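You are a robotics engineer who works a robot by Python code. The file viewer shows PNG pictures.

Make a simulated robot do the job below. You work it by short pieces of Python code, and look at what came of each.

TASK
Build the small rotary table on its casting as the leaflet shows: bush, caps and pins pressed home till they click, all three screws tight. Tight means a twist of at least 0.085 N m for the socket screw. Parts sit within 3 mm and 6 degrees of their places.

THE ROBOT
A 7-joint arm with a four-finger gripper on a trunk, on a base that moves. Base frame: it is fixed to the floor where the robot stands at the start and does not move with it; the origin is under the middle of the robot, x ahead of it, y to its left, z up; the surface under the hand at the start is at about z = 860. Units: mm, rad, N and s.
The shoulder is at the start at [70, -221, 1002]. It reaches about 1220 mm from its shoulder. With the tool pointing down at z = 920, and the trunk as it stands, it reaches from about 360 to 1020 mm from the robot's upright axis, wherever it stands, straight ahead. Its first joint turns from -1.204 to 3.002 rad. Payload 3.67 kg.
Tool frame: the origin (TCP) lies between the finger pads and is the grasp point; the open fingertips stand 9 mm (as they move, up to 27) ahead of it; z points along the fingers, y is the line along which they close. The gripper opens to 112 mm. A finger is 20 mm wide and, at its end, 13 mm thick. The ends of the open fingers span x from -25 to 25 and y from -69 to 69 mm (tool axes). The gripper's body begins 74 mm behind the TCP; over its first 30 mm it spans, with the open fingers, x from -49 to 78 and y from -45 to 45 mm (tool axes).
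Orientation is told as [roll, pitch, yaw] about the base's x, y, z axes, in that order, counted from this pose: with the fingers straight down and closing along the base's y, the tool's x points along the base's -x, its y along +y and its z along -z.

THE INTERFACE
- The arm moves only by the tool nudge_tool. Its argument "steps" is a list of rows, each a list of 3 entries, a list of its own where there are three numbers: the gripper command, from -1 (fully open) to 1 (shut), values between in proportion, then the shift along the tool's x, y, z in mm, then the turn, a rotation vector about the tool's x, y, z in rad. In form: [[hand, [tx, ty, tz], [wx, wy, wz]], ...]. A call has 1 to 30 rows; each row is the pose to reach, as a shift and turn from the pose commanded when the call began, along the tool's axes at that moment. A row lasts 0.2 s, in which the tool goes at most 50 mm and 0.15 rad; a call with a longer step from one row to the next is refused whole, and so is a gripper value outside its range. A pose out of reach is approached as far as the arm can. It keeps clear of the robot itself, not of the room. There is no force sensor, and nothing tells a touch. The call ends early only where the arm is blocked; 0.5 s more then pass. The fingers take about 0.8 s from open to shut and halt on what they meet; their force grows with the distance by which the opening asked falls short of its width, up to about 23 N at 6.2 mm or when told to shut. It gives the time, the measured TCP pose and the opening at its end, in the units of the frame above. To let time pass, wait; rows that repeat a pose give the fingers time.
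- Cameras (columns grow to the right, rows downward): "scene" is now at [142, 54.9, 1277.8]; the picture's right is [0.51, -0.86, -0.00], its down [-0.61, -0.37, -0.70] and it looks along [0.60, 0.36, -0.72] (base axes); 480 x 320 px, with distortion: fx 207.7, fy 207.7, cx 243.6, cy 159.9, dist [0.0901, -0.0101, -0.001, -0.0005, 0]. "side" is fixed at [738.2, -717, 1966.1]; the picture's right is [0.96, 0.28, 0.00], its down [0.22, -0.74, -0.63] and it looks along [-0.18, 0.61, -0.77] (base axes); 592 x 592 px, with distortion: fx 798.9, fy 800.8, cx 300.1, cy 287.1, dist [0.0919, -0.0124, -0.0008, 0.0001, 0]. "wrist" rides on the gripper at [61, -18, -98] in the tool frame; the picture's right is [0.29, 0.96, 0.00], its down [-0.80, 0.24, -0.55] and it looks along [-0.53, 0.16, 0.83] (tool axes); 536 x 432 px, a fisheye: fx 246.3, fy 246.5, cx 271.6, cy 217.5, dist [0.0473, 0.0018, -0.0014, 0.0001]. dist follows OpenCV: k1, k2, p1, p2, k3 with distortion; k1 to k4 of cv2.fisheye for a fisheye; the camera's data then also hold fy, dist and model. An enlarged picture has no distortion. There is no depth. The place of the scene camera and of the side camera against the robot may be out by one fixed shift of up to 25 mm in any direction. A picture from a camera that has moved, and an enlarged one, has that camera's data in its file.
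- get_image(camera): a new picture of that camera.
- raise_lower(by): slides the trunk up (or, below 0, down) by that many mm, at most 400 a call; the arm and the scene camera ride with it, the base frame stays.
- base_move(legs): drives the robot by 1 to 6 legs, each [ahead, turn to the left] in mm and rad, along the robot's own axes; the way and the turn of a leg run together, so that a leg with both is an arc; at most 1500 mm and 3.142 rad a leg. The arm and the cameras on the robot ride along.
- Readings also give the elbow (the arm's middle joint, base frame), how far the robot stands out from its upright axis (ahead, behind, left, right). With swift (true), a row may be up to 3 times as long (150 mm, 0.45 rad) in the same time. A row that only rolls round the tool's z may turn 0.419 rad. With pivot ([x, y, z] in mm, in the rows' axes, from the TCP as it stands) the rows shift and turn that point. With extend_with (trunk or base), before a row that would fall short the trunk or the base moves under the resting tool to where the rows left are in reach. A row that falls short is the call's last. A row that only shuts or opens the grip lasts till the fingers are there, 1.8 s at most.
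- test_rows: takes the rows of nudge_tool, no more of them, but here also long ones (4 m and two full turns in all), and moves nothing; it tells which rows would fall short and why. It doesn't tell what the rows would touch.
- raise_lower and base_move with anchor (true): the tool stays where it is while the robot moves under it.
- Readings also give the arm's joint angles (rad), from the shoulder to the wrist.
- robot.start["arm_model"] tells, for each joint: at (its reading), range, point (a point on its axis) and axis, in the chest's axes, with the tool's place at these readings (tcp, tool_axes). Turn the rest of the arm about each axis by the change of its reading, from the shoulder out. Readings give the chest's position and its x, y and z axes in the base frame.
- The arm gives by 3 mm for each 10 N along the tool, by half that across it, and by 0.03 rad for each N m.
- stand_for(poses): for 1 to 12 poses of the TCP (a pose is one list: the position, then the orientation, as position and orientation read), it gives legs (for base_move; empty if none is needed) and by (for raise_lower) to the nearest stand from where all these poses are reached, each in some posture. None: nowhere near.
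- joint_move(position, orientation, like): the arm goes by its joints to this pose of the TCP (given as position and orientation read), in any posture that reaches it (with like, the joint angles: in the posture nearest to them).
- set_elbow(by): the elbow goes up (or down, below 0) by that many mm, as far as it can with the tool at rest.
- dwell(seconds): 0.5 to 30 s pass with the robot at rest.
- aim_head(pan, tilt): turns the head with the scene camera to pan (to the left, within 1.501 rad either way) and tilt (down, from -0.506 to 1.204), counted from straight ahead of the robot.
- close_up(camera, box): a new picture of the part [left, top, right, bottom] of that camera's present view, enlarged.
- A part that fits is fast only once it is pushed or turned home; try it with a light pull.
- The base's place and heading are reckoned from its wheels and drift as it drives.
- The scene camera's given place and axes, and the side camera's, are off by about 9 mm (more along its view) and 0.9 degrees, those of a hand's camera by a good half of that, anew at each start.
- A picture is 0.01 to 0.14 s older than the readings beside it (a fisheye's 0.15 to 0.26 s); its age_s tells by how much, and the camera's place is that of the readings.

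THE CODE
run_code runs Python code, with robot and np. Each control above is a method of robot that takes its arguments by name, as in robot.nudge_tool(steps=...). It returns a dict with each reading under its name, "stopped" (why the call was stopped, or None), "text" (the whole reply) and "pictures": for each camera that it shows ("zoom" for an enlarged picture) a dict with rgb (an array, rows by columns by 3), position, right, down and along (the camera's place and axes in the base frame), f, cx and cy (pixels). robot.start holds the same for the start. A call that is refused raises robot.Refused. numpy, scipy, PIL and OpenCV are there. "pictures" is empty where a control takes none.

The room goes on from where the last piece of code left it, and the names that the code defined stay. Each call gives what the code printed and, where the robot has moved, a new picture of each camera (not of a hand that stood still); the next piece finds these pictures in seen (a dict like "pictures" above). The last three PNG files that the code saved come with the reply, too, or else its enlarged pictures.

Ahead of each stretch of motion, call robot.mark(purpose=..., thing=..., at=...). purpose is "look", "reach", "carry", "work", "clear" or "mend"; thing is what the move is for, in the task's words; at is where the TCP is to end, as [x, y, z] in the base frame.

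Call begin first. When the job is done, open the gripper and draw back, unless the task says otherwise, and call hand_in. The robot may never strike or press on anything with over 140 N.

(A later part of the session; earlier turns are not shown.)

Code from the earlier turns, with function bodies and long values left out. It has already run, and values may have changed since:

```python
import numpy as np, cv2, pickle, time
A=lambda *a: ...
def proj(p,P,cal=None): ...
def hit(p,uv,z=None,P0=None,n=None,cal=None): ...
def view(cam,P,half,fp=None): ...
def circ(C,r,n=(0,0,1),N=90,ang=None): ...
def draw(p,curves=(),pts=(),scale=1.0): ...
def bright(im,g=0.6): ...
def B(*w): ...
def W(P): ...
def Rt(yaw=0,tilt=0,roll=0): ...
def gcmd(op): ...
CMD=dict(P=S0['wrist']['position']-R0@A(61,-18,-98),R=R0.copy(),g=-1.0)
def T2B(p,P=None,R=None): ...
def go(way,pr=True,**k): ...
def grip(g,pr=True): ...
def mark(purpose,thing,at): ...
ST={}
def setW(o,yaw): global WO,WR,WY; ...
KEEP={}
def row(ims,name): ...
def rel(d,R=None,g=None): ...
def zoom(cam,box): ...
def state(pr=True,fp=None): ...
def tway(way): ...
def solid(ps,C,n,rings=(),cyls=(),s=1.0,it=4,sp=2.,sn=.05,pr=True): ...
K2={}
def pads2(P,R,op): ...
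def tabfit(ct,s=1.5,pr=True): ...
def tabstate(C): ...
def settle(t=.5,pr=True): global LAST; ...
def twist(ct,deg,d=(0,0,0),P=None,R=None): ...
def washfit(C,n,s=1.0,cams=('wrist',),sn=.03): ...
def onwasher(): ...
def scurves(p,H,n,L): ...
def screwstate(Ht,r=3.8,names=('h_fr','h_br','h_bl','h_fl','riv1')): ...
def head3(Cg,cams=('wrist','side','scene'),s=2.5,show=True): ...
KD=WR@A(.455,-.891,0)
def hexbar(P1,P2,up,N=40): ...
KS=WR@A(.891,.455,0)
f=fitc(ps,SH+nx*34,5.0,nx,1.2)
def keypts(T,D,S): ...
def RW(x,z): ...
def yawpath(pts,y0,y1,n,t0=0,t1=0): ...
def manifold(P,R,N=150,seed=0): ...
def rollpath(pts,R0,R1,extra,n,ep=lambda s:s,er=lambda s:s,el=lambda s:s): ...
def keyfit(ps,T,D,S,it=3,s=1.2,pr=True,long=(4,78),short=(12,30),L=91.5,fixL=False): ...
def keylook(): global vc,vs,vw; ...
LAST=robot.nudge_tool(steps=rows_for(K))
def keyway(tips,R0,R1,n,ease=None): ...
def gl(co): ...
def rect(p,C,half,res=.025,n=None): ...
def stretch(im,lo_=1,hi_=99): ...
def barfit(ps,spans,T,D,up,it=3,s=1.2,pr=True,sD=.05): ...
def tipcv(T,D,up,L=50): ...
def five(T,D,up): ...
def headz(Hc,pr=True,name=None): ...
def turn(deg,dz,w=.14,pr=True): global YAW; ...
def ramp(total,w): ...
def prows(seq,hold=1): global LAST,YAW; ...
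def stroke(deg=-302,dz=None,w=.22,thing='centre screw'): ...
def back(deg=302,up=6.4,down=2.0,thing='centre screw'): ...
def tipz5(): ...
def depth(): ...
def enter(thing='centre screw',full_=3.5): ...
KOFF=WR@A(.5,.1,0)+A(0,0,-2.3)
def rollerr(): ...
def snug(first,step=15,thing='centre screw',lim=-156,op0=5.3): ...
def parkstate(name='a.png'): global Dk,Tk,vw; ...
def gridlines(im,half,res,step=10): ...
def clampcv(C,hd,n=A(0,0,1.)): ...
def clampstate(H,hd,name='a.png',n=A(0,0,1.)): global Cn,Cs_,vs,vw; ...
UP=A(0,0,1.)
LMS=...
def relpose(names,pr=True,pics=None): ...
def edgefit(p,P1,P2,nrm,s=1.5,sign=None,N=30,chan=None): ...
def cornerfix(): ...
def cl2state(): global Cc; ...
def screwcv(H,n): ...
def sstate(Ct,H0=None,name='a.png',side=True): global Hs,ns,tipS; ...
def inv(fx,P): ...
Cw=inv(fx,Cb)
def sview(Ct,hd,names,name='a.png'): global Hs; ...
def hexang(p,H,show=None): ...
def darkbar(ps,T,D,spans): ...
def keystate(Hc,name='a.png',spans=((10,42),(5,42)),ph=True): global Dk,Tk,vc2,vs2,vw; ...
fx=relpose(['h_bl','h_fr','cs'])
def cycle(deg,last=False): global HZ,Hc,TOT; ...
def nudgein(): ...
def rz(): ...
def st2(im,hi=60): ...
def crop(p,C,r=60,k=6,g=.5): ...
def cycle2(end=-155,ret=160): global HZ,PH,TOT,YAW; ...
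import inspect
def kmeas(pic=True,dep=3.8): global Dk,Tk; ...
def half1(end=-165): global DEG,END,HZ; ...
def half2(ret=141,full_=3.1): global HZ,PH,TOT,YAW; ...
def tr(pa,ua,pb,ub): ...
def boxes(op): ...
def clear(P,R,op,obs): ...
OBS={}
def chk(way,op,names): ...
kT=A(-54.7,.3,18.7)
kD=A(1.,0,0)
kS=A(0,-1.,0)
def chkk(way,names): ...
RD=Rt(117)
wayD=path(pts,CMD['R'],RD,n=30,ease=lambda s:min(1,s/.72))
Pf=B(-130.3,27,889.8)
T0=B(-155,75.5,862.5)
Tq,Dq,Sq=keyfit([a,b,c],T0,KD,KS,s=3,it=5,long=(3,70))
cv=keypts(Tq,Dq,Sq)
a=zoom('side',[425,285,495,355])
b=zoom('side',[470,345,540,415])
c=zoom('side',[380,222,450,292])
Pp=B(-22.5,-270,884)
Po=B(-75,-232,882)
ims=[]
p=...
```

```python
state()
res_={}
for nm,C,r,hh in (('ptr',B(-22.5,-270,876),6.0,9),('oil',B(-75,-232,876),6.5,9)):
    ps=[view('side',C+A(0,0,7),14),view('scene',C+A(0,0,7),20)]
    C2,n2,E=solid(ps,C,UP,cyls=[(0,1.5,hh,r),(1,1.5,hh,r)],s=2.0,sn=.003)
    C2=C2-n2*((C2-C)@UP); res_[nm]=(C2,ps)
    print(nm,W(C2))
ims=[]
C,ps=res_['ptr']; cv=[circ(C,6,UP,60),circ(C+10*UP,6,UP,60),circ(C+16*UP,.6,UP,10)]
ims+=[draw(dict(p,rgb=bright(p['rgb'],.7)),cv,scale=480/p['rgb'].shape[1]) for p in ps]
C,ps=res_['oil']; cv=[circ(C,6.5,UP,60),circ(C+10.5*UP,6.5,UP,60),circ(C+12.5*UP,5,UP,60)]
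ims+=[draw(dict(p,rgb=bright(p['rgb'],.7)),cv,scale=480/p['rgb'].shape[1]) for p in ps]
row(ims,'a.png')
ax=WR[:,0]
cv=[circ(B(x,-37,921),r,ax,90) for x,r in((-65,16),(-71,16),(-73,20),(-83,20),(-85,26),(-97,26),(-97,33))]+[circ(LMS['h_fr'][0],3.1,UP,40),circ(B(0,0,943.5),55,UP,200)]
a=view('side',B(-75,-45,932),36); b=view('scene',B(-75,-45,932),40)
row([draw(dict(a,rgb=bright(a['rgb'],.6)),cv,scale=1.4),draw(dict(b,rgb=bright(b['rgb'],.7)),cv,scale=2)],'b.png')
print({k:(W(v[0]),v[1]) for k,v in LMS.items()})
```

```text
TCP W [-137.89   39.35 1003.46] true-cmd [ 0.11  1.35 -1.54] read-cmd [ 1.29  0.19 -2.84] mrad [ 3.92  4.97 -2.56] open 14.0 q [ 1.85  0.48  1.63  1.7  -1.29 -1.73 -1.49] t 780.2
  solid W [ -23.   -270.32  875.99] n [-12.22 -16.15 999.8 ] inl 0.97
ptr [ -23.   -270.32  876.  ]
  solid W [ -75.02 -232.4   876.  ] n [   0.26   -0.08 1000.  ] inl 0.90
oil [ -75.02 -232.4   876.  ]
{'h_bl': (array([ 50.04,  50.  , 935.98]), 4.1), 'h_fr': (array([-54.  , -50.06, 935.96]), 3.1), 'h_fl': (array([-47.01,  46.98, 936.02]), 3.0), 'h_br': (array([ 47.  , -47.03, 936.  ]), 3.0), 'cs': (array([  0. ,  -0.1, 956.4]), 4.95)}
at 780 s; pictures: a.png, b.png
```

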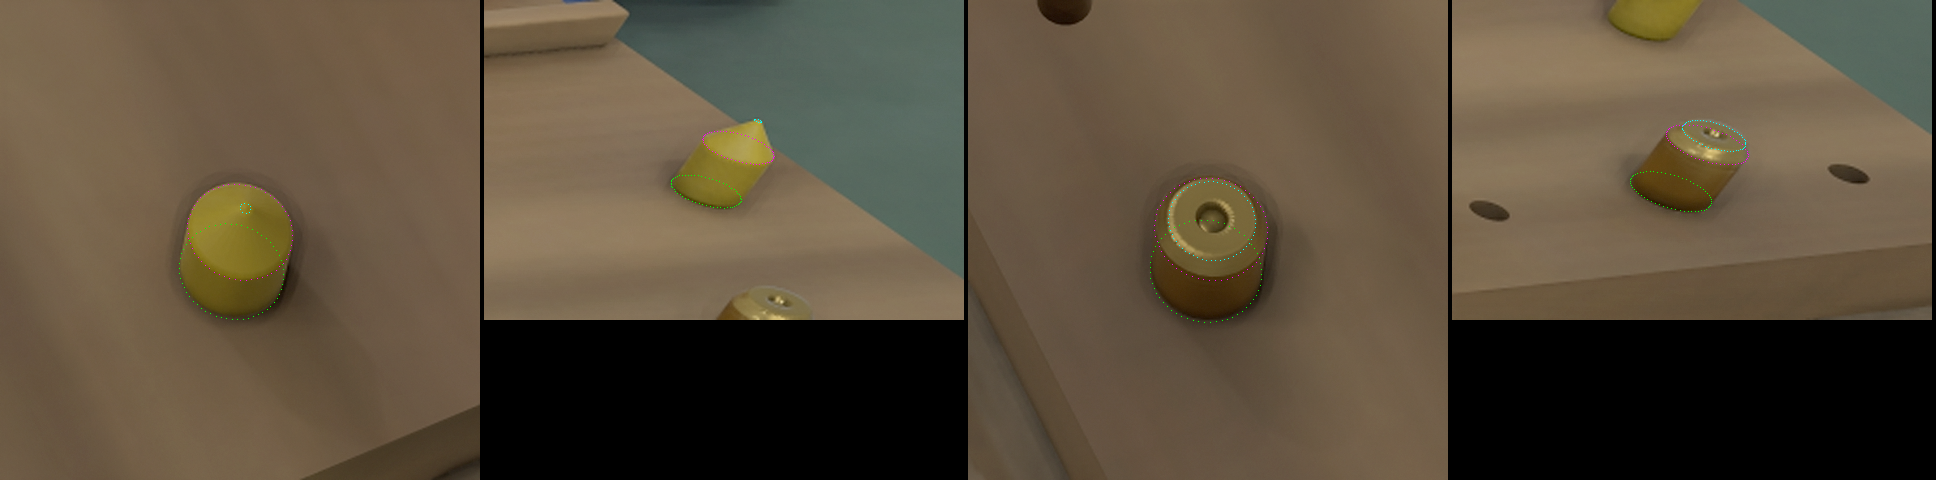

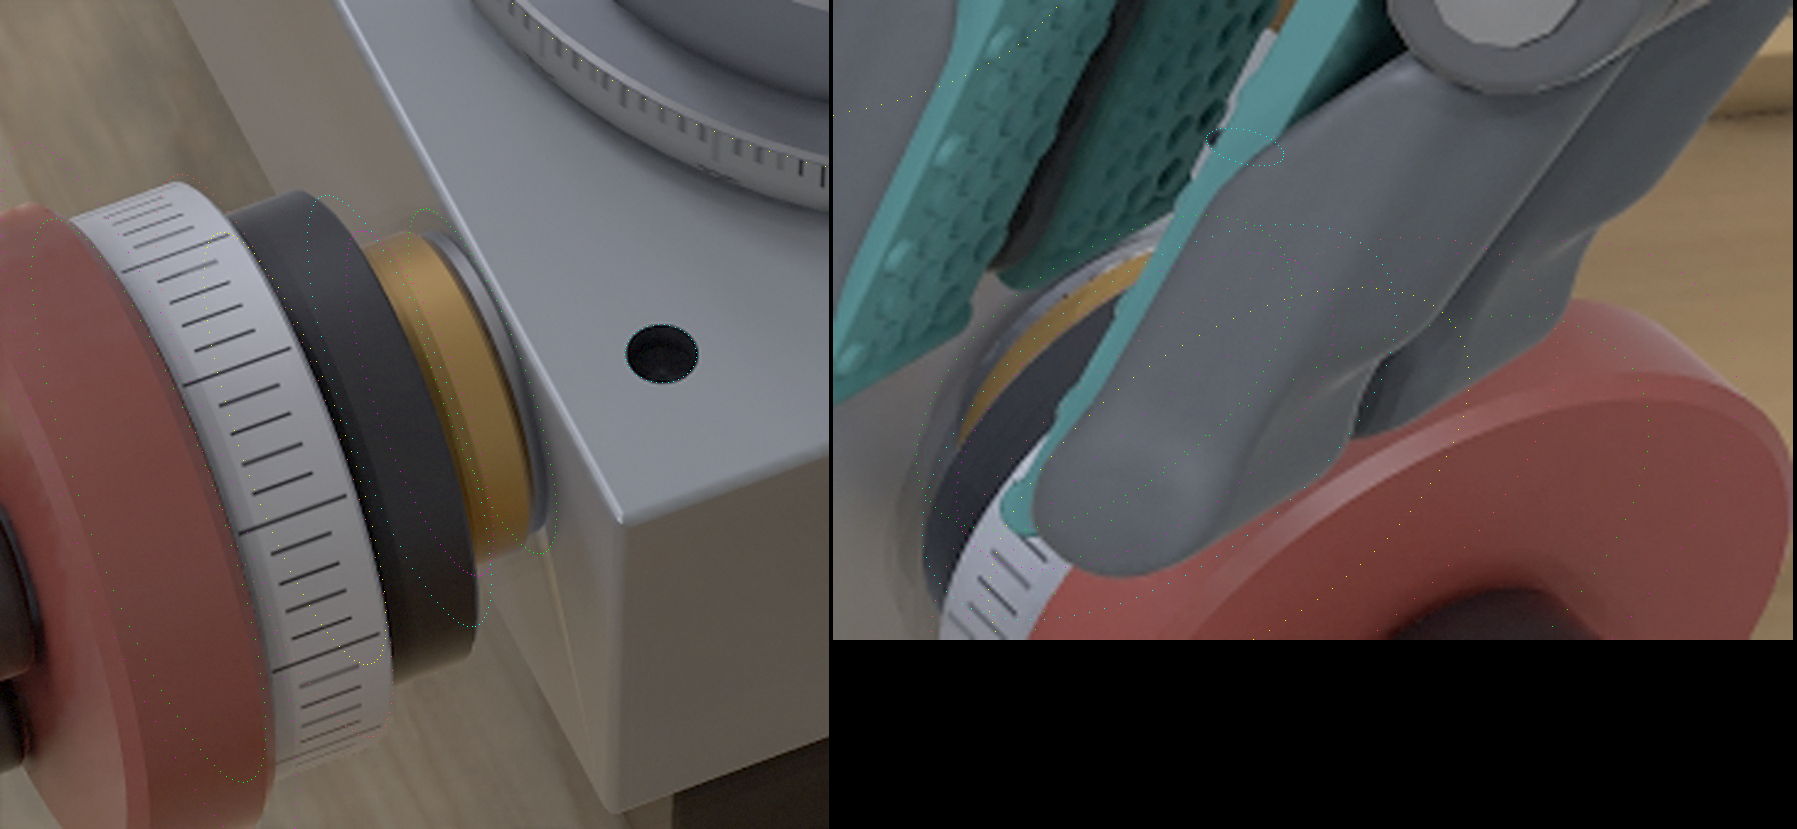

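```python
Cp=res_['ptr'][0]; Co=res_['oil'][0]
YP=-97; RP=Rt(YP); cp=A(17.5,0,30.2)      # base centre of the barrel in tool axes
Pg=Cp-RP@cp-KOFF
pts=[CMD['P'],B(-120,-40,1008),B(-70,-190,990),Pg+A(0,0,38),Pg+A(0,0,13)]
way=[(P,R,gcmd(14+min(1,i/10)*11)) for i,(P,R) in enumerate(yawpath(pts,117,YP,30))]
way=[(P,Rt(117+(YP-117)*min(1,(i+1)/27)),g) for i,(P,R,g) in enumerate(way)]
chk(way,25,['wheel','cast','bench']); print(tway(way))
mark('reach','pointer',Pg)
go(way,v=30,w=.145,pr=False); settle()
def partw(C,r,hc,top,s=1.5,fx=None):
    p=view('wrist',C+A(0,0,6),17)
    C2,n2,E=solid([p],C,UP,rings=[(0,r,hc,None)],cyls=[(0,1.5,hc-1,r)],s=s,sn=.004,sp=1.5,pr=False)
    C2=hit(p,proj(p,(C2+hc*n2)[None])[0],z=(C+hc*UP)[2]); C2=np.ravel(C2)-hc*UP
    print(' part by wrist',W(C2),'tool',(C2-ST['P'])@ST['R'])
    cv=[circ(C2,r,UP,60),circ(C2+hc*UP,r,UP,60),circ(C2+top[0]*UP,top[1],UP,40)]
    return C2,draw(dict(p,rgb=bright(p['rgb'],.7)),cv)
C2,im=partw(Cp,6,10,(16,.6))
a=view('side',Cp+A(0,0,15),30); b=view('scene',Cp+A(0,0,15),34); cv=pads2(ST['P'],ST['R'],LAST['opening'])
row([im,draw(dict(a,rgb=bright(a['rgb'],.7)),cv),draw(b,cv,scale=1.5)],'a.png')
```

```text
wheel 23.2 at 8 | cast 42.5 at 11 | bench 18.5 at 29 | 
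every row is in reach
TCP W [ -26.11 -287.51  918.97] true-cmd [-0.48  0.28 -2.53] read-cmd [ 0.47 -0.86 -2.84] mrad [-0.61  2.41 -2.65] open 24.8 q [ 1.84  0.33  1.25  0.82 -1.23 -1.58  1.46] t 787.6
 part by wrist [ -23.91 -269.16  876.  ] tool [18.52 -0.   42.96]
at 788 s; pictures: scene, wrist, side, a.png
```

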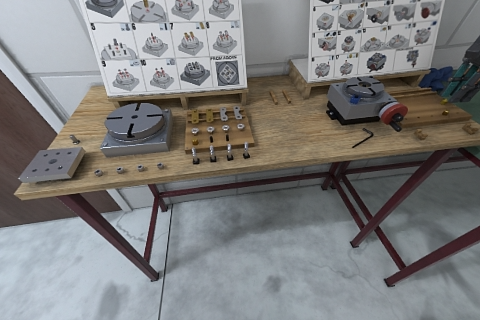

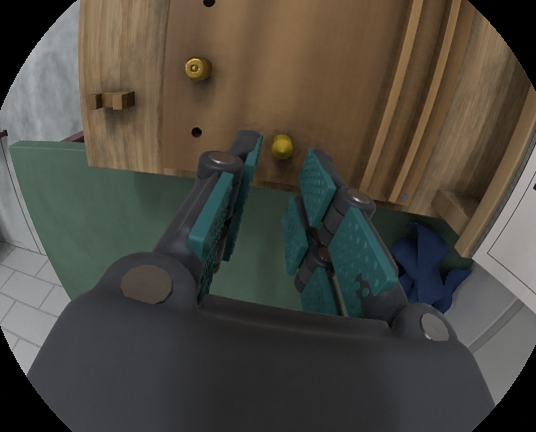

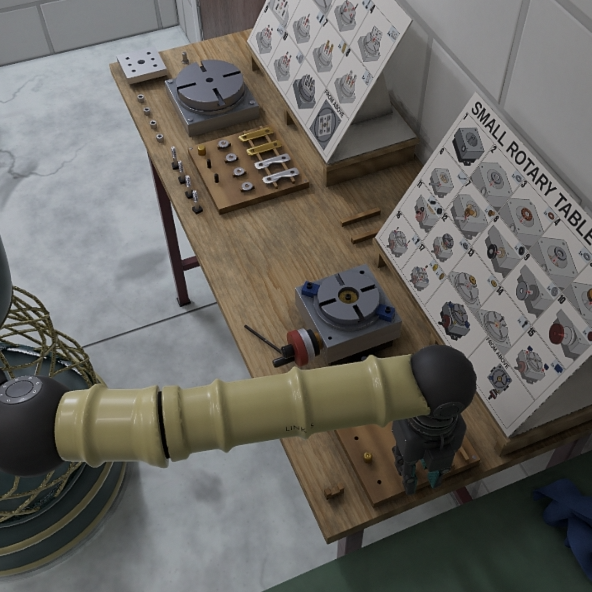

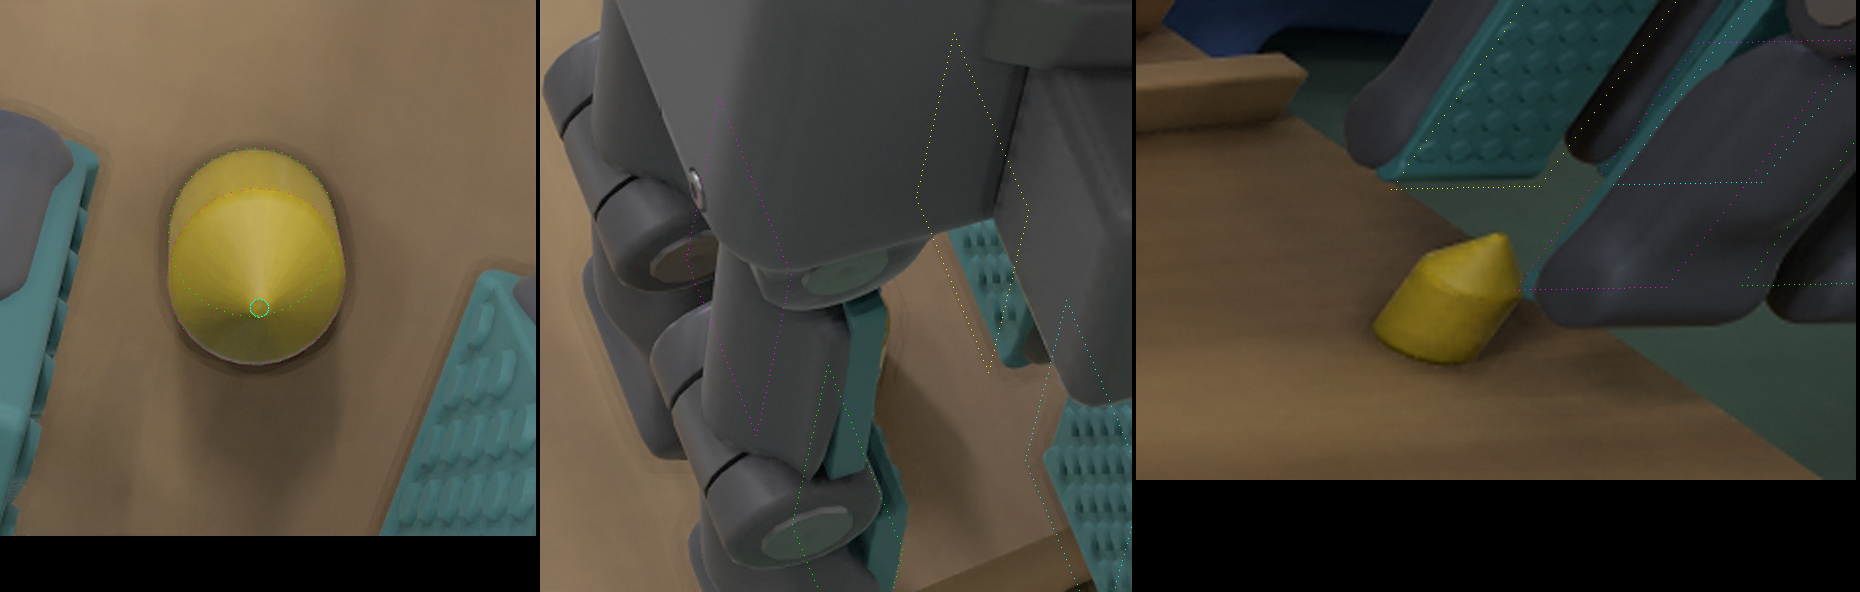

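```python
d=(CMD['R']@A(.8,0,12.8))@WR
mark('reach','pointer',CMD['P']+WR@d)
go([rel(d,None,gcmd(19))],v=5,pr=False); settle(); C2,im0=partw(Cp,6,10,(16,.6),s=1.5)
grip(1,pr=False); print(LAST['opening'])
mark('carry','pointer',CMD['P']+A(0,0,22))
go([rel([0,0,22])],v=5,pr=False); settle()
Cn=T2B(A(17.7,0,30.2),ST['P'],ST['R'])
w=view('wrist',Cn+A(0,0,4),18); b=view('scene',Cn,22); a=view('side',Cn,20)
cv=[circ(Cn,6,UP,60),circ(Cn+10*UP,6,UP,60),circ(Cn+16*UP,.6,UP,10),circ(Cn-6*UP,3,UP,30)]
row([im0,draw(dict(w,rgb=bright(w['rgb'],.7)),cv),draw(dict(b,rgb=bright(b['rgb'],.7)),cv,scale=1.5)],'a.png')
```

```text
TCP W [ -26.68 -286.2   905.86] true-cmd [-1.15  0.8  -2.84] read-cmd [ 0.37 -0.09 -2.64] mrad [ 0.8   4.77 -2.96] open 19.6 q [ 1.83  0.33  1.24  0.83 -1.23 -1.57  1.46] t 789.4
 part by wrist [ -21.7  -269.26  876.  ] tool [17.42  2.98 29.85]
12.1
TCP W [ -26.51 -286.8   927.79] true-cmd [-0.97  0.19 -2.91] read-cmd [-0.59  0.32 -2.14] mrad [ 0.34  4.3  -4.  ] open 12.1 q [ 1.83  0.33  1.28  0.82 -1.25 -1.6   1.46] t 792.0
at 792 s; pictures: scene, wrist, side, a.png
```

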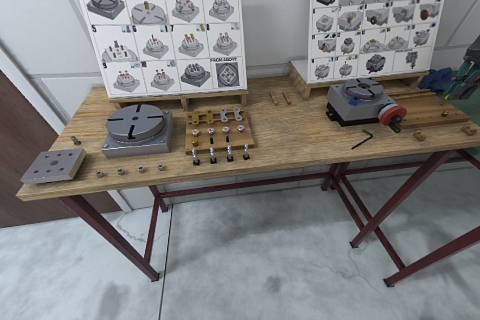

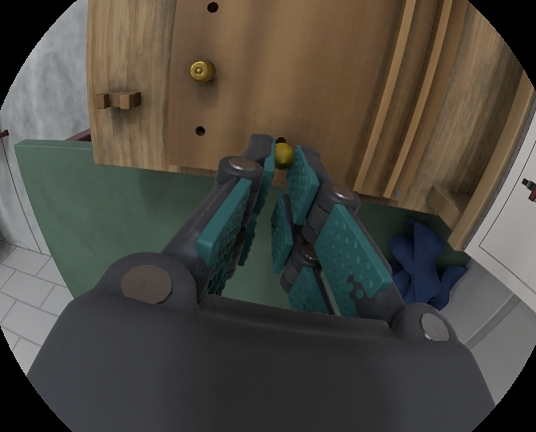

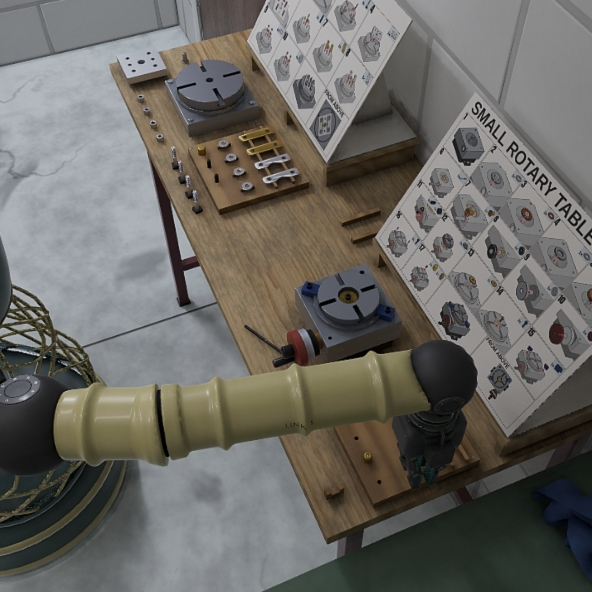

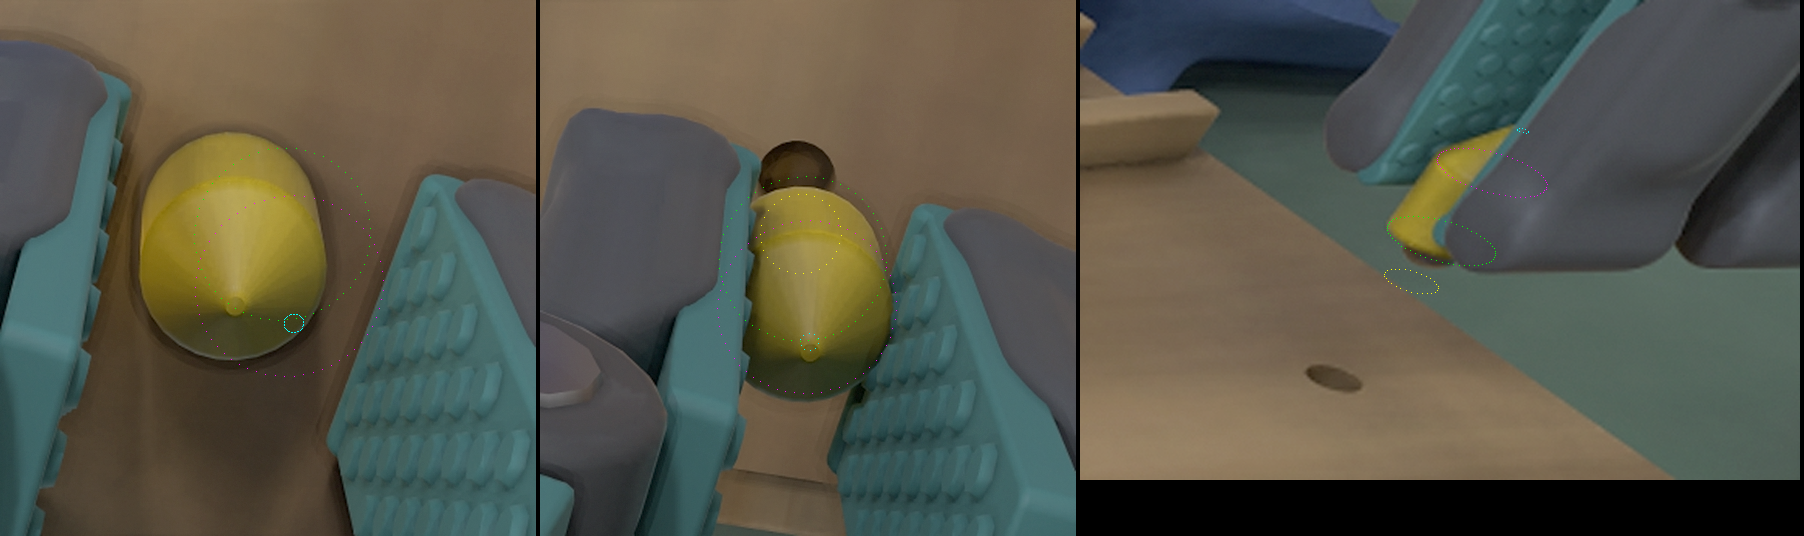

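```python
w=view('wrist',Cn+A(0,0,4),13); b=view('scene',Cn,12); a=view('side',Cn,12)
C2,n2,E=solid([w],Cn-ST['R'][:,0]*.5,-ST['R'][:,2],rings=[(0,6,10,None),(0,6,0,None),(0,.6,16,None)],s=.8,sn=.03,sp=1.)
cp=(C2-ST['P'])@ST['R']; print(cp,n2@ST['R']*1000)
cv=[circ(C2,6,n2,60),circ(C2+10*n2,6,n2,60),circ(C2+16*n2,.6,n2,10),circ(C2-3*n2,3,n2,30),circ(C2-4*n2,3,n2,30)]
row([draw(dict(w,rgb=bright(w['rgb'],.7)),cv),draw(dict(b,rgb=bright(b['rgb'],.55)),cv,scale=1.7),bright(a['rgb'],.6)],'a.png')
```

```text
solid W [ -24.49 -270.21  896.63] n [ 23.48  -4.77 999.71] inl 0.65
[16.72  0.05 31.16] [  -1.98   19.59 -999.81]
at 792 s; pictures: a.png
```

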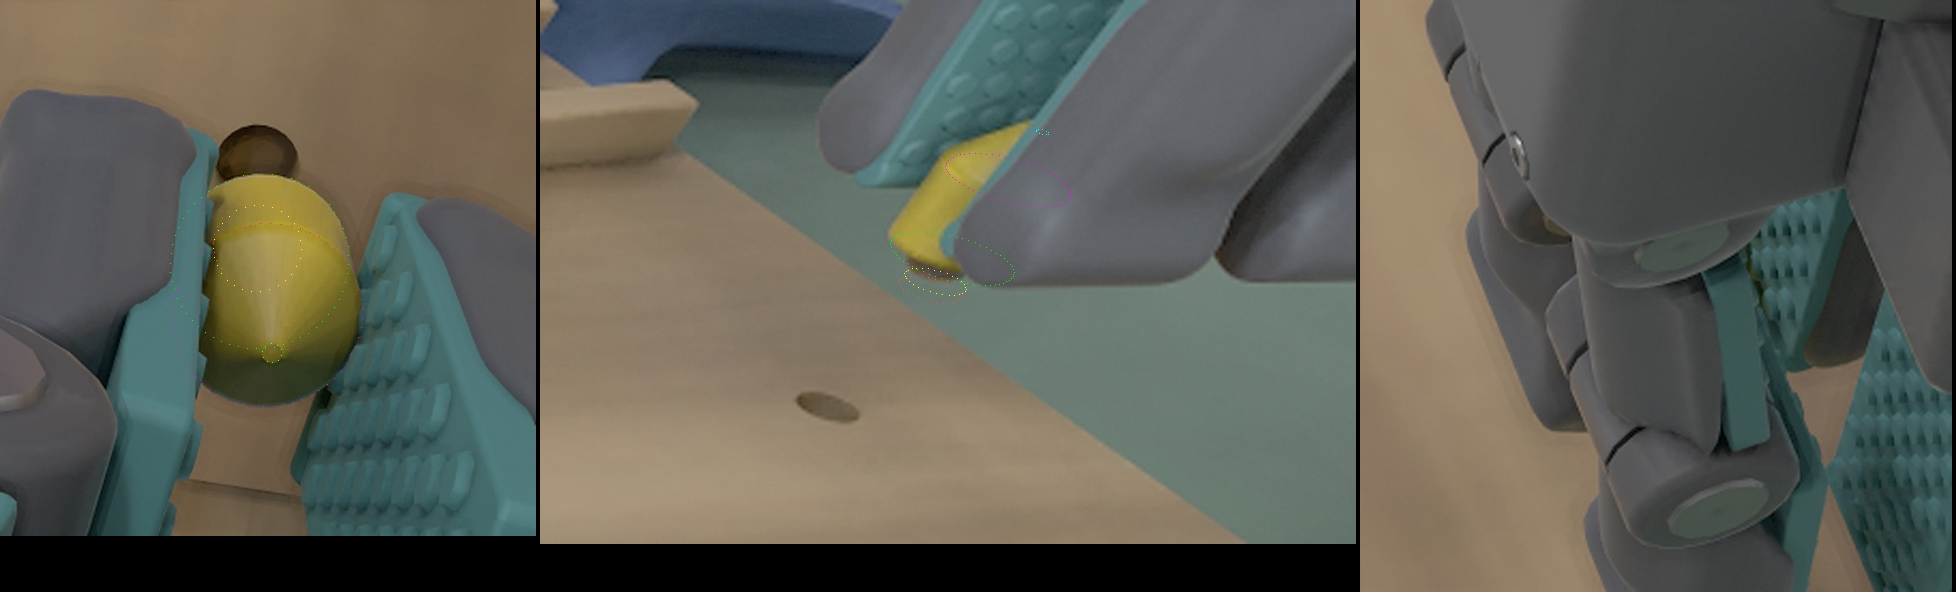

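```python
cp=A(17.15,-.1,30.0); Hh=LMS['h_fr'][0]
OBS['stack']=A([B(x,-37+r*np.cos(a),921+r*np.sin(a)) for a in np.radians(np.arange(0,181,5)) for x,r in((-66,14),(-70,14),(-74,14),(-74.5,21.5),(-78,21.5),(-82,21.5),(-85,26.5),(-90,26.5),(-97,29),(-104,29),(-111,29))])
OBS['table']=A([B(r*np.cos(a),r*np.sin(a),z) for a in np.radians(np.arange(0,360,1.5)) for r,z in((55,943.5),(55,938),(49,958),(49,951))])
Ph=Hh+A(0,0,6.0)-RP@cp-KOFF-WR@A(-.8,.2,0)*0
pts=[CMD['P'],CMD['P']+WR@A(-6,45,35),Ph+WR@A(4,-45,24),Ph+WR@A(0,-6,14),Ph+A(0,0,6),Ph]
way=[(P,RP) for P,R in yawpath(pts,YP,YP,16)]
chk([(P+KOFF,R) for P,R in way]+[(Ph+KOFF-A(0,0,6),RP)],12,['stack','table','cast'])
chk([(Ph+KOFF-A(0,0,6),RP)],16,['stack','table'])
mark('carry','pointer',Ph-A(0,0,6))
go(way,v=22,pr=False); settle()
def hover(Hh,cpt,names,r,hc,rs,Ls,name='a.png'):
    global fx,Cw
    fx=relpose(names,pr=False) if names else (lambda P:P)
    Cw=fx(T2B(cpt,ST['P'],ST['R'])); print(' base-hole',(Cw-Hh)@WR,'plain',(T2B(cpt,ST['P'],ST['R'])-Hh)@WR,'rz',round(rz(),2),'open',LAST['opening'])
    f=lambda C:[circ(C,r,UP,60),circ(C+hc*UP,r,UP,60),circ(C-Ls*UP,rs,UP,30)]
    w=view('wrist',Hh+A(0,0,6),15); b=view('scene',Hh+A(0,0,5),15); a=view('side',Hh+A(0,0,5),13)
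    hs=[circ(Hh,rs+.1,UP,40)]
    row([draw(dict(w,rgb=bright(w['rgb'],.7)),f(T2B(cpt,ST['P'],ST['R']))+[circ(inv(fx,Hh),rs+.1,UP,40)]),draw(dict(b,rgb=bright(b['rgb'],.6)),f(Cw)+hs,scale=1.6),draw(dict(a,rgb=bright(a['rgb'],.6)),f(Cw)+hs)],name)
pics=[]; relpose(['h_bl','h_fr','cs'],pics=pics); row(pics,'b.png')
hover(Hh,cp,['h_bl','h_fr','cs'],6,10,3,3)
```

```text
stack 1.6 at 16 | table 1.1 at 16 | cast 3.0 at 16 | 
stack 0.0 at 0 | table 0.3 at 0 | 
TCP W [-56.7  -67.43 971.93] true-cmd [-0.21 -0.24 -2.34] read-cmd [ 0.17 -0.36 -1.1 ] mrad [ 0.11  2.26 -2.28] open 12.1 q [ 1.98  0.39  1.3   1.38 -1.18 -1.55  1.93] t 796.1
   h_bl [-0.28 -1.03  0.  ] 4.16 0.013
   h_fr [-1.24  0.15  0.  ] 3.3 0.047
   cs [-0.22 -0.8   0.  ] 4.86 0.032
   corr [-0.43  0.7  -0.52] [-6.62 -8.28 10.59] res 3.0
 base-hole [-0.29 -0.35  6.92] plain [-0.73 -0.34  5.96] rz -1.1 open 12.1
at 796 s; pictures: scene, wrist, side, b.png, a.png
```

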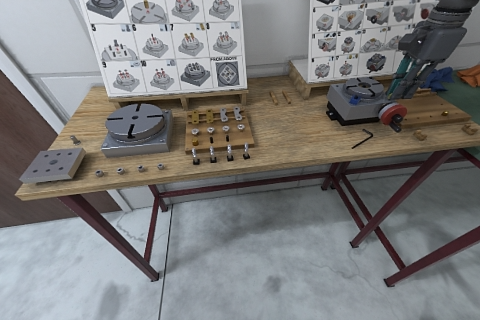

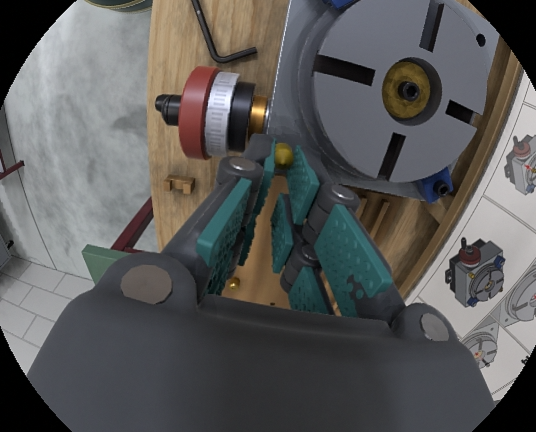

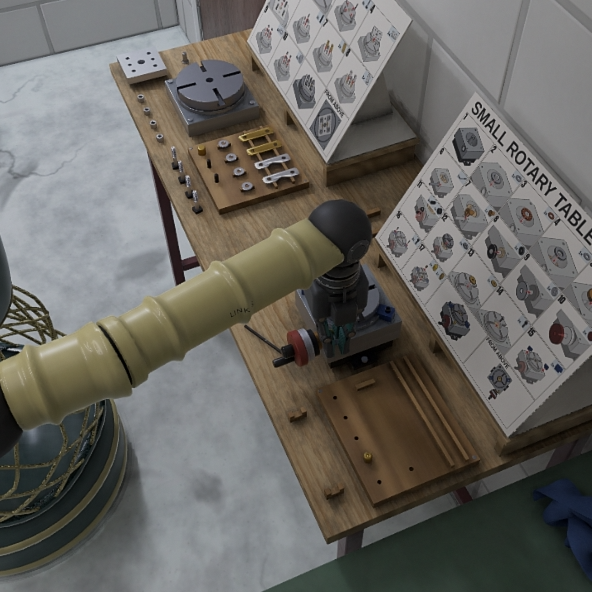

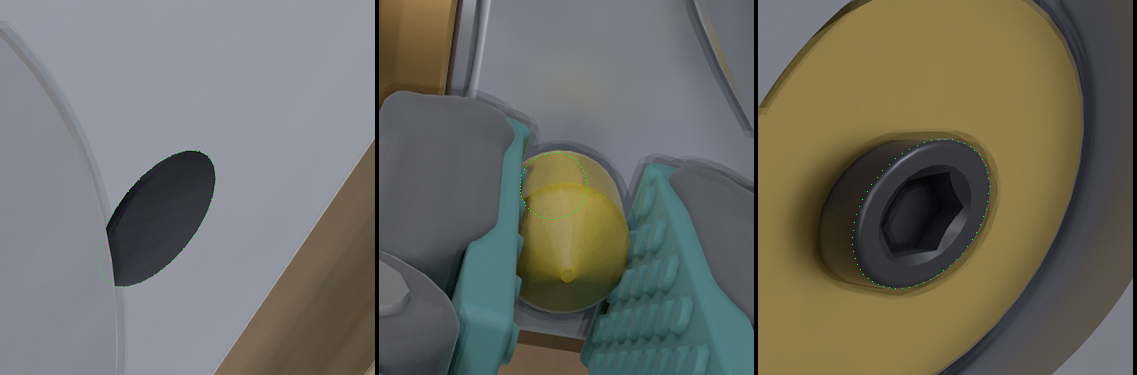

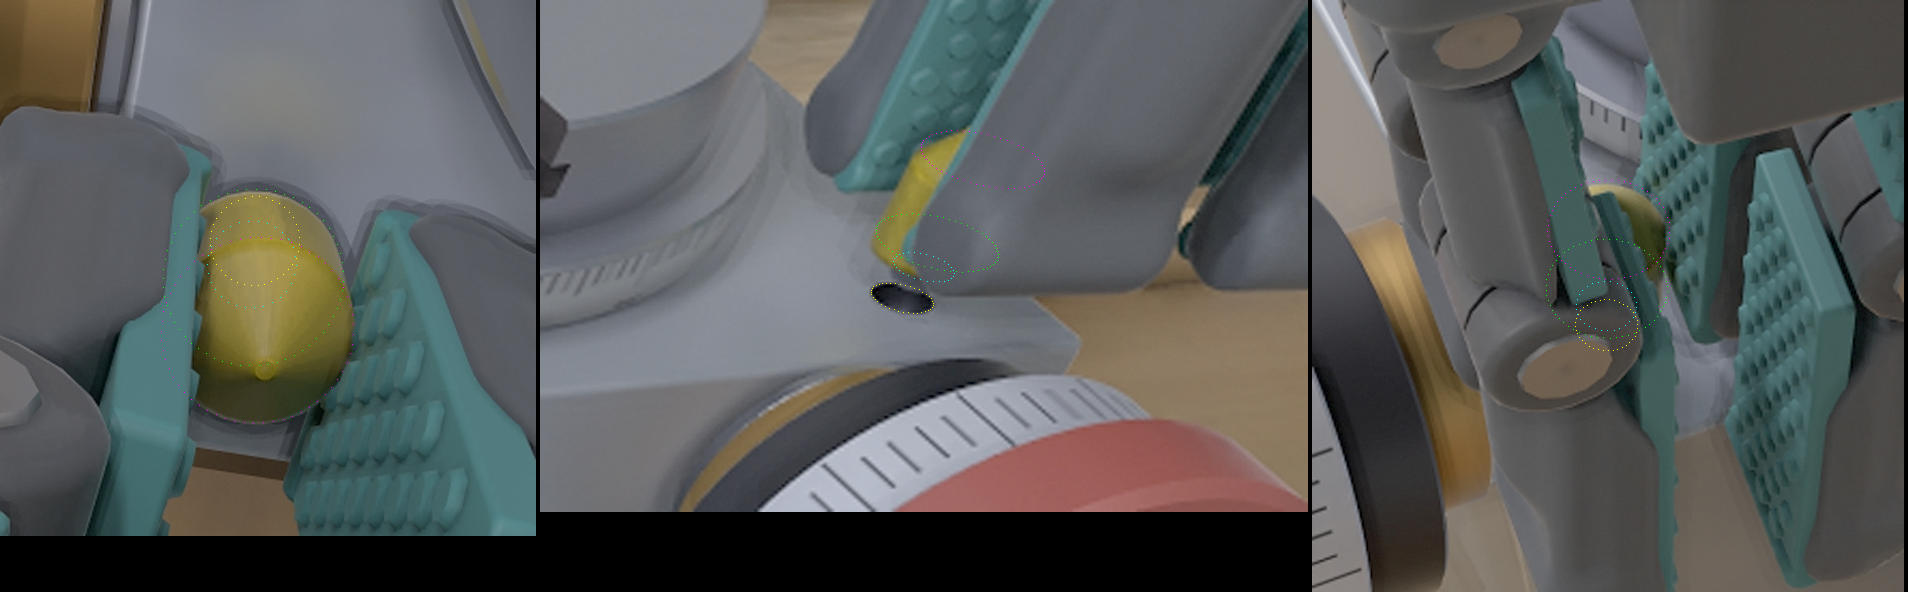

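```python
LMS['sb']=(B(47,-47.03,954.5),4.95); LMS['sf']=(B(-47.01,46.98,954.5),4.95)
pics=[]; fx=relpose(['h_bl','cs','sb','sf'],pics=pics); row(pics,'b.png')
Cw=fx(T2B(cp,ST['P'],ST['R'])); print('wrist',(Cw-Hh)@WR)
# casting front edge next to the part, in the wrist view
p=view('wrist',B(-65,-30,936),14); print('front edge',edgefit(p,inv(fx,B(-64.6,-36,935.9)),inv(fx,B(-64.6,-22,935.9)),WR[:,0],s=1.5))
# fixed cameras: yellow mask outline against the model
def ymask(p):
    g=cv2.GaussianBlur(p['rgb'].astype(np.float32),(0,0),.8); return ((g[...,0]+g[...,1])/2-g[...,2])/(g.sum(2)/3+10)
b=view('scene',Hh+A(0,0,9),11); a=view('side',Hh+A(0,0,14),10)
f=lambda C:[circ(C,6,UP,90),circ(C+10*UP,6,UP,90),circ(C-3*UP,3,UP,40),circ(C+16*UP,.6,UP,10)]
row([draw(dict(b,rgb=bright(b['rgb'],.6)),f(Cw)+[circ(Hh,3.1,UP,40)],scale=2.0),draw(dict(a,rgb=bright(a['rgb'],.5)),f(Cw),scale=1.4)],'a.png')
```

```text
h_bl [-0.28 -1.03  0.  ] 4.16 0.015
   cs [-0.22 -0.8   0.  ] 4.85 0.03
   sb [ 0.06 -0.94  0.  ] 4.6 0.037
Traceback (most recent call last):
  File "code335", line 2, in <module>
    pics=[]; fx=relpose(['h_bl','cs','sb','sf'],pics=pics); row(pics,'b.png')
                ~~~~~~~^^^^^^^^^^^^^^^^^^^^^^^^^^^^^^^^^^^
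  File "code252", line 8, in relpose
    C,r=LMS[k]; p=view('wrist',C,9 if k!='cs' else 11); o=fitc(p,C,r,UP,1.6,True); o=fitc(p,o['C'],o['r'],UP,.6,True)
                                                                                            ~^^^^^
TypeError: 'NoneType' object is not subscriptable
at 796 s; pictures: 4519_zoom.png, 4521_zoom.png, 4523_zoom.png
```

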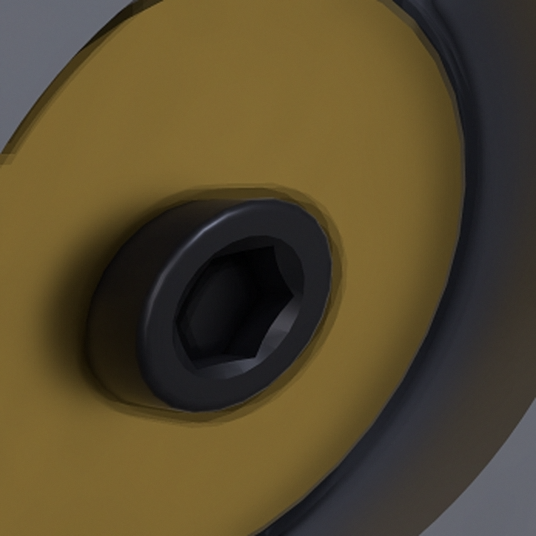

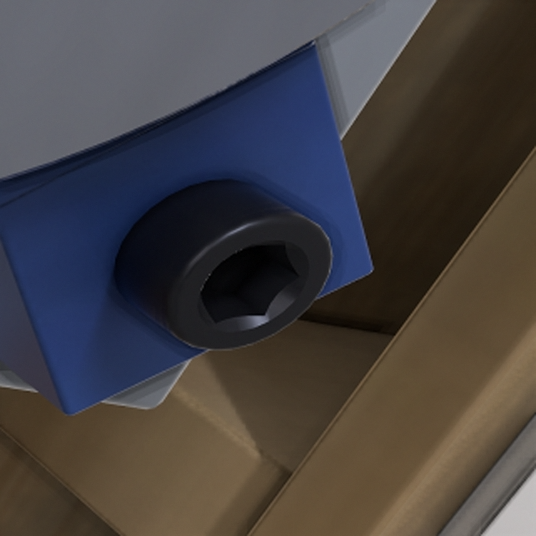

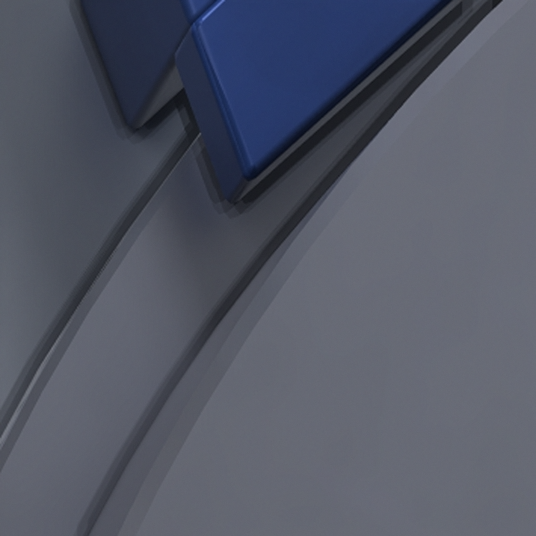

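```python
fx=relpose(['h_bl','cs','sb'])
Cw=fx(T2B(cp,ST['P'],ST['R'])); print('wrist',(Cw-Hh)@WR)
p=view('wrist',B(-65,-30,936),14); print('front edge',edgefit(p,inv(fx,B(-64.6,-36,935.9)),inv(fx,B(-64.6,-22,935.9)),WR[:,0],s=1.5))
b=view('scene',Hh+A(0,0,9),11); a=view('side',Hh+A(0,0,14),10)
f=lambda C:[circ(C,6,UP,90),circ(C+10*UP,6,UP,90),circ(C-3*UP,3,UP,40),circ(C+16*UP,.6,UP,10)]
row([draw(dict(b,rgb=bright(b['rgb'],.6)),f(Cw)+[circ(Hh,3.1,UP,40)],scale=2.0),draw(dict(a,rgb=bright(a['rgb'],.5)),f(Cw),scale=1.4)],'a.png')
```

```text
h_bl [-0.28 -1.03  0.  ] 4.16 0.013
   cs [-0.22 -0.8   0.  ] 4.86 0.03
   sb [ 0.06 -0.94  0.  ] 4.6 0.036
   corr [0.31 0.27 0.07] [4.32 1.13 0.61] res 0.4
wrist [-0.54  0.51  5.83]
front edge -0.5799999999999992
at 796 s; pictures: a.png
```

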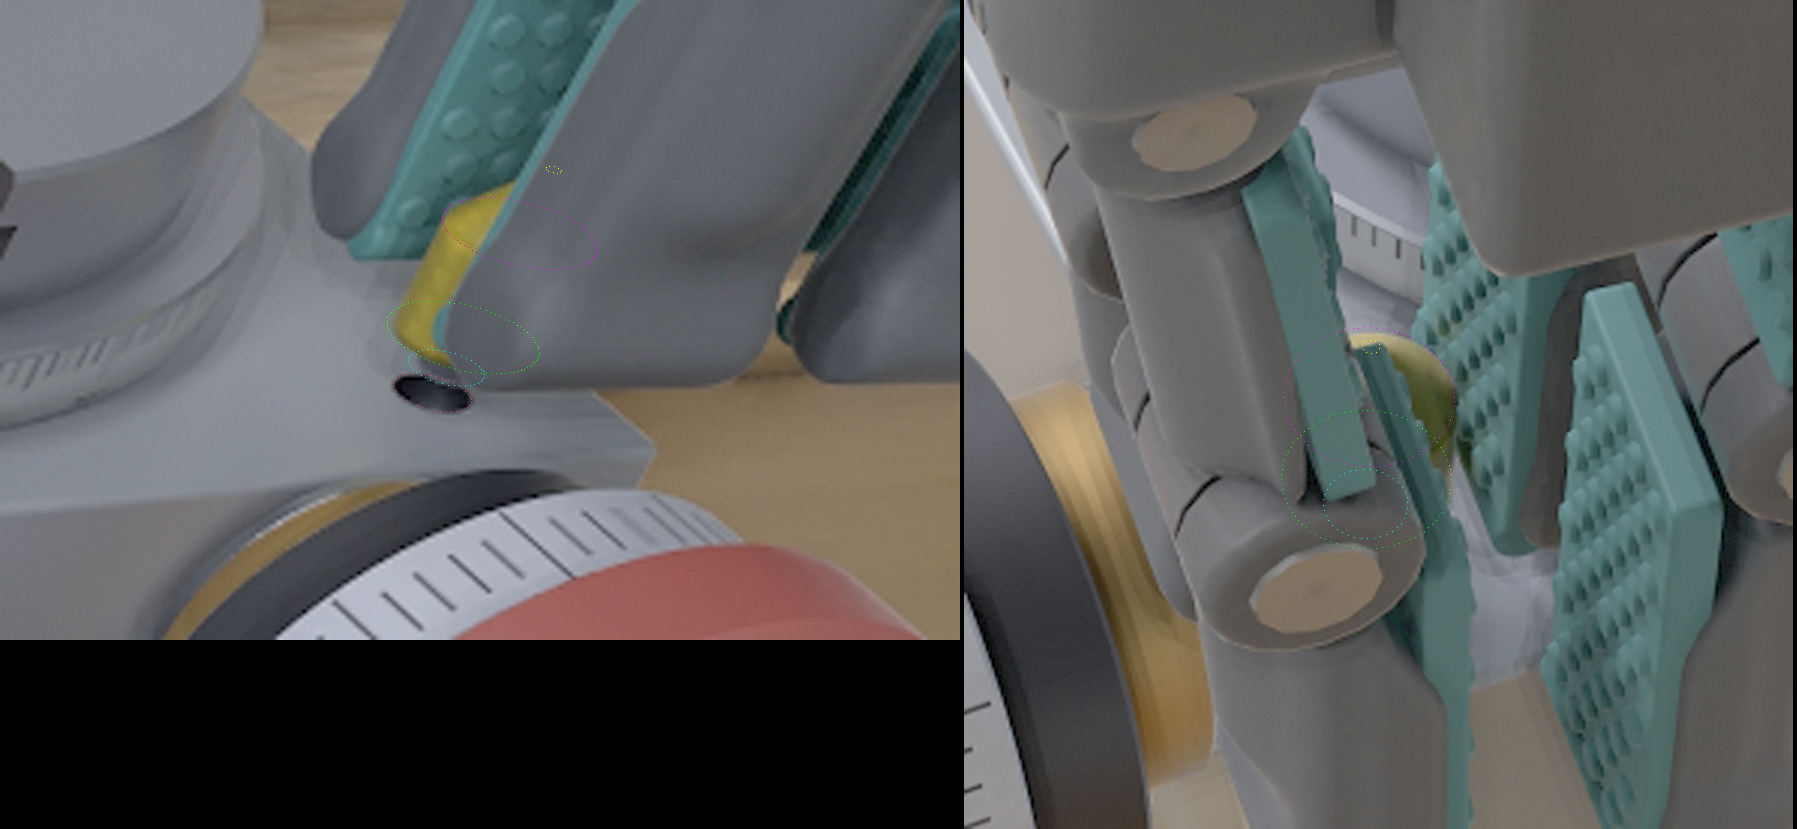

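```python
mark('carry','pointer',CMD['P']+A(0,0,-6))
go([rel([.4,-.1,-1.2]),rel([.4,-.1,-2.2])],v=.8,pr=False); settle()
def pview(Hh,cpt,names,r,hc,rs,Ls,top,name='a.png'):
    global fx,Cw
    fx=relpose(names,pr=False); Cw=fx(T2B(cpt,ST['P'],ST['R'])); print(' base-hole',(Cw-Hh)@WR,'rz',round(rz(),2),'open',LAST['opening'],'cmd z',W(CMD['P'])[2])
    f=lambda C:[circ(C,r,UP,90),circ(C+hc*UP,r,UP,90),circ(C-Ls*UP,rs,UP,40),circ(C+top[0]*UP,top[1],UP,24)]
    b=view('scene',Hh+A(0,0,7),11); a=view('side',Hh+A(0,0,10),10); w=view('wrist',Hh+A(0,0,7),20)
    row([draw(dict(b,rgb=bright(b['rgb'],.6)),f(Cw)+[circ(Hh,rs+.1,UP,40)],scale=1.7),draw(dict(a,rgb=bright(a['rgb'],.5)),f(Cw),scale=1),draw(dict(w,rgb=bright(w['rgb'],.7)),f(T2B(cpt,ST['P'],ST['R'])))],name)
pview(Hh,cp,['h_bl','cs','sb'],6,10,3,3,(16,.6))
```

```text
TCP W [-56.99 -68.38 970.43] true-cmd [-0.9  -1.09 -1.64] read-cmd [ 1.58 -0.59 -0.9 ] mrad [ 0.18  1.93 -3.21] open 12.1 q [ 1.97  0.39  1.31  1.38 -1.19 -1.55  1.93] t 797.6
 base-hole [ 0.66 -0.43  3.77] rz -0.9 open 12.1 cmd z 972.0642686622073
at 798 s; pictures: scene, wrist, side, a.png
```

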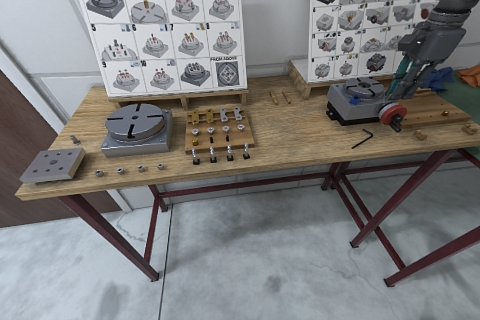

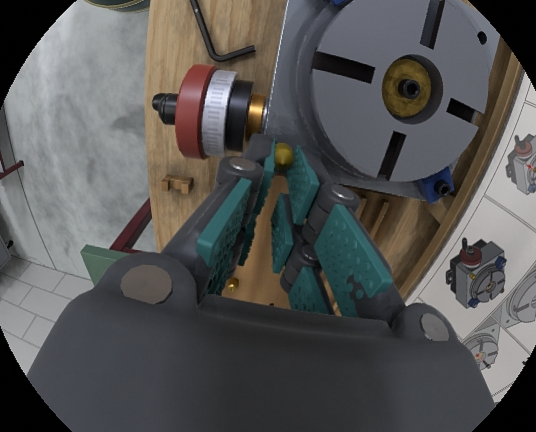

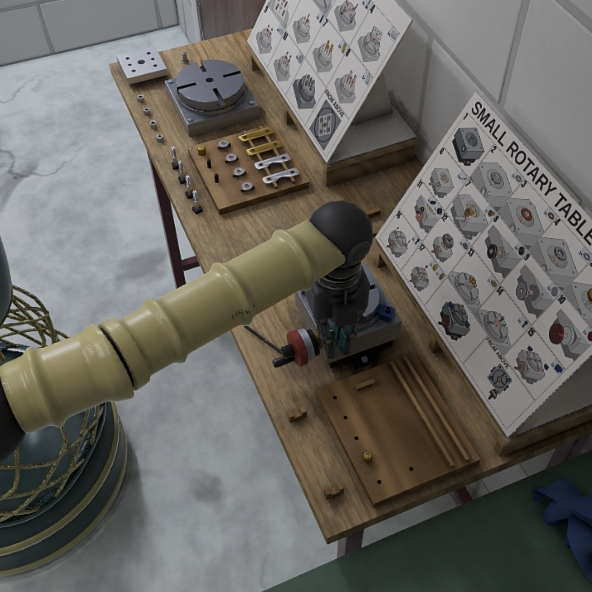

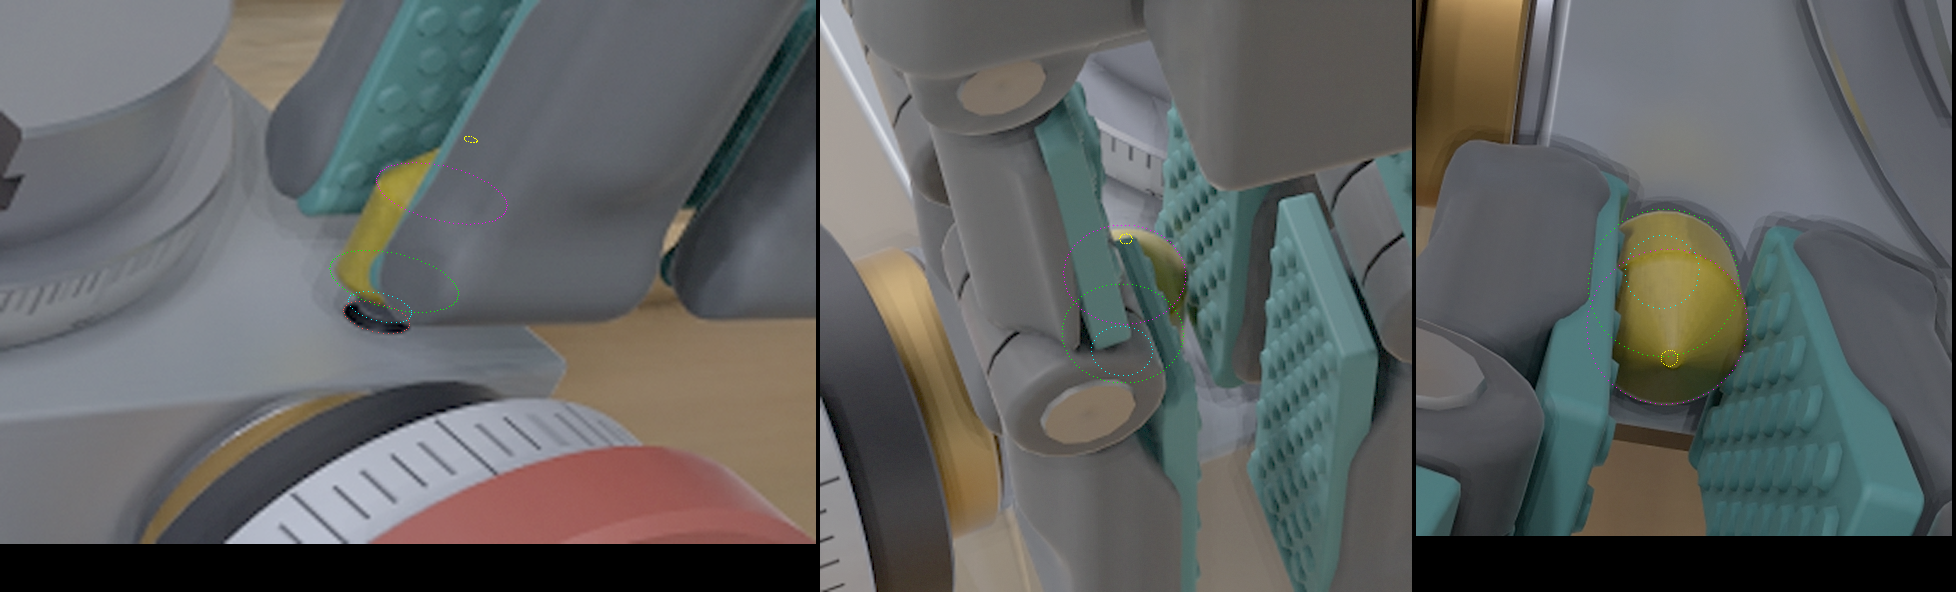

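```python
go([rel([-.15,.15,-.8]),rel([-.3,.35,-1.7])],v=.45,pr=False); settle()
pview(Hh,cp,['h_bl','cs','sb'],6,10,3,3,(16,.6))
```

```text
TCP W [-57.3  -67.01 968.49] true-cmd [-0.91 -0.06 -1.87] read-cmd [ 0.06 -0.47 -1.2 ] mrad [ 0.71  2.19 -2.49] open 12.1 q [ 1.97  0.4   1.31  1.38 -1.19 -1.55  1.94] t 799.2
 base-hole [0.14 0.57 2.06] rz -1.2 open 12.1 cmd z 970.3642686622072
at 799 s; pictures: scene, wrist, side, a.png
```

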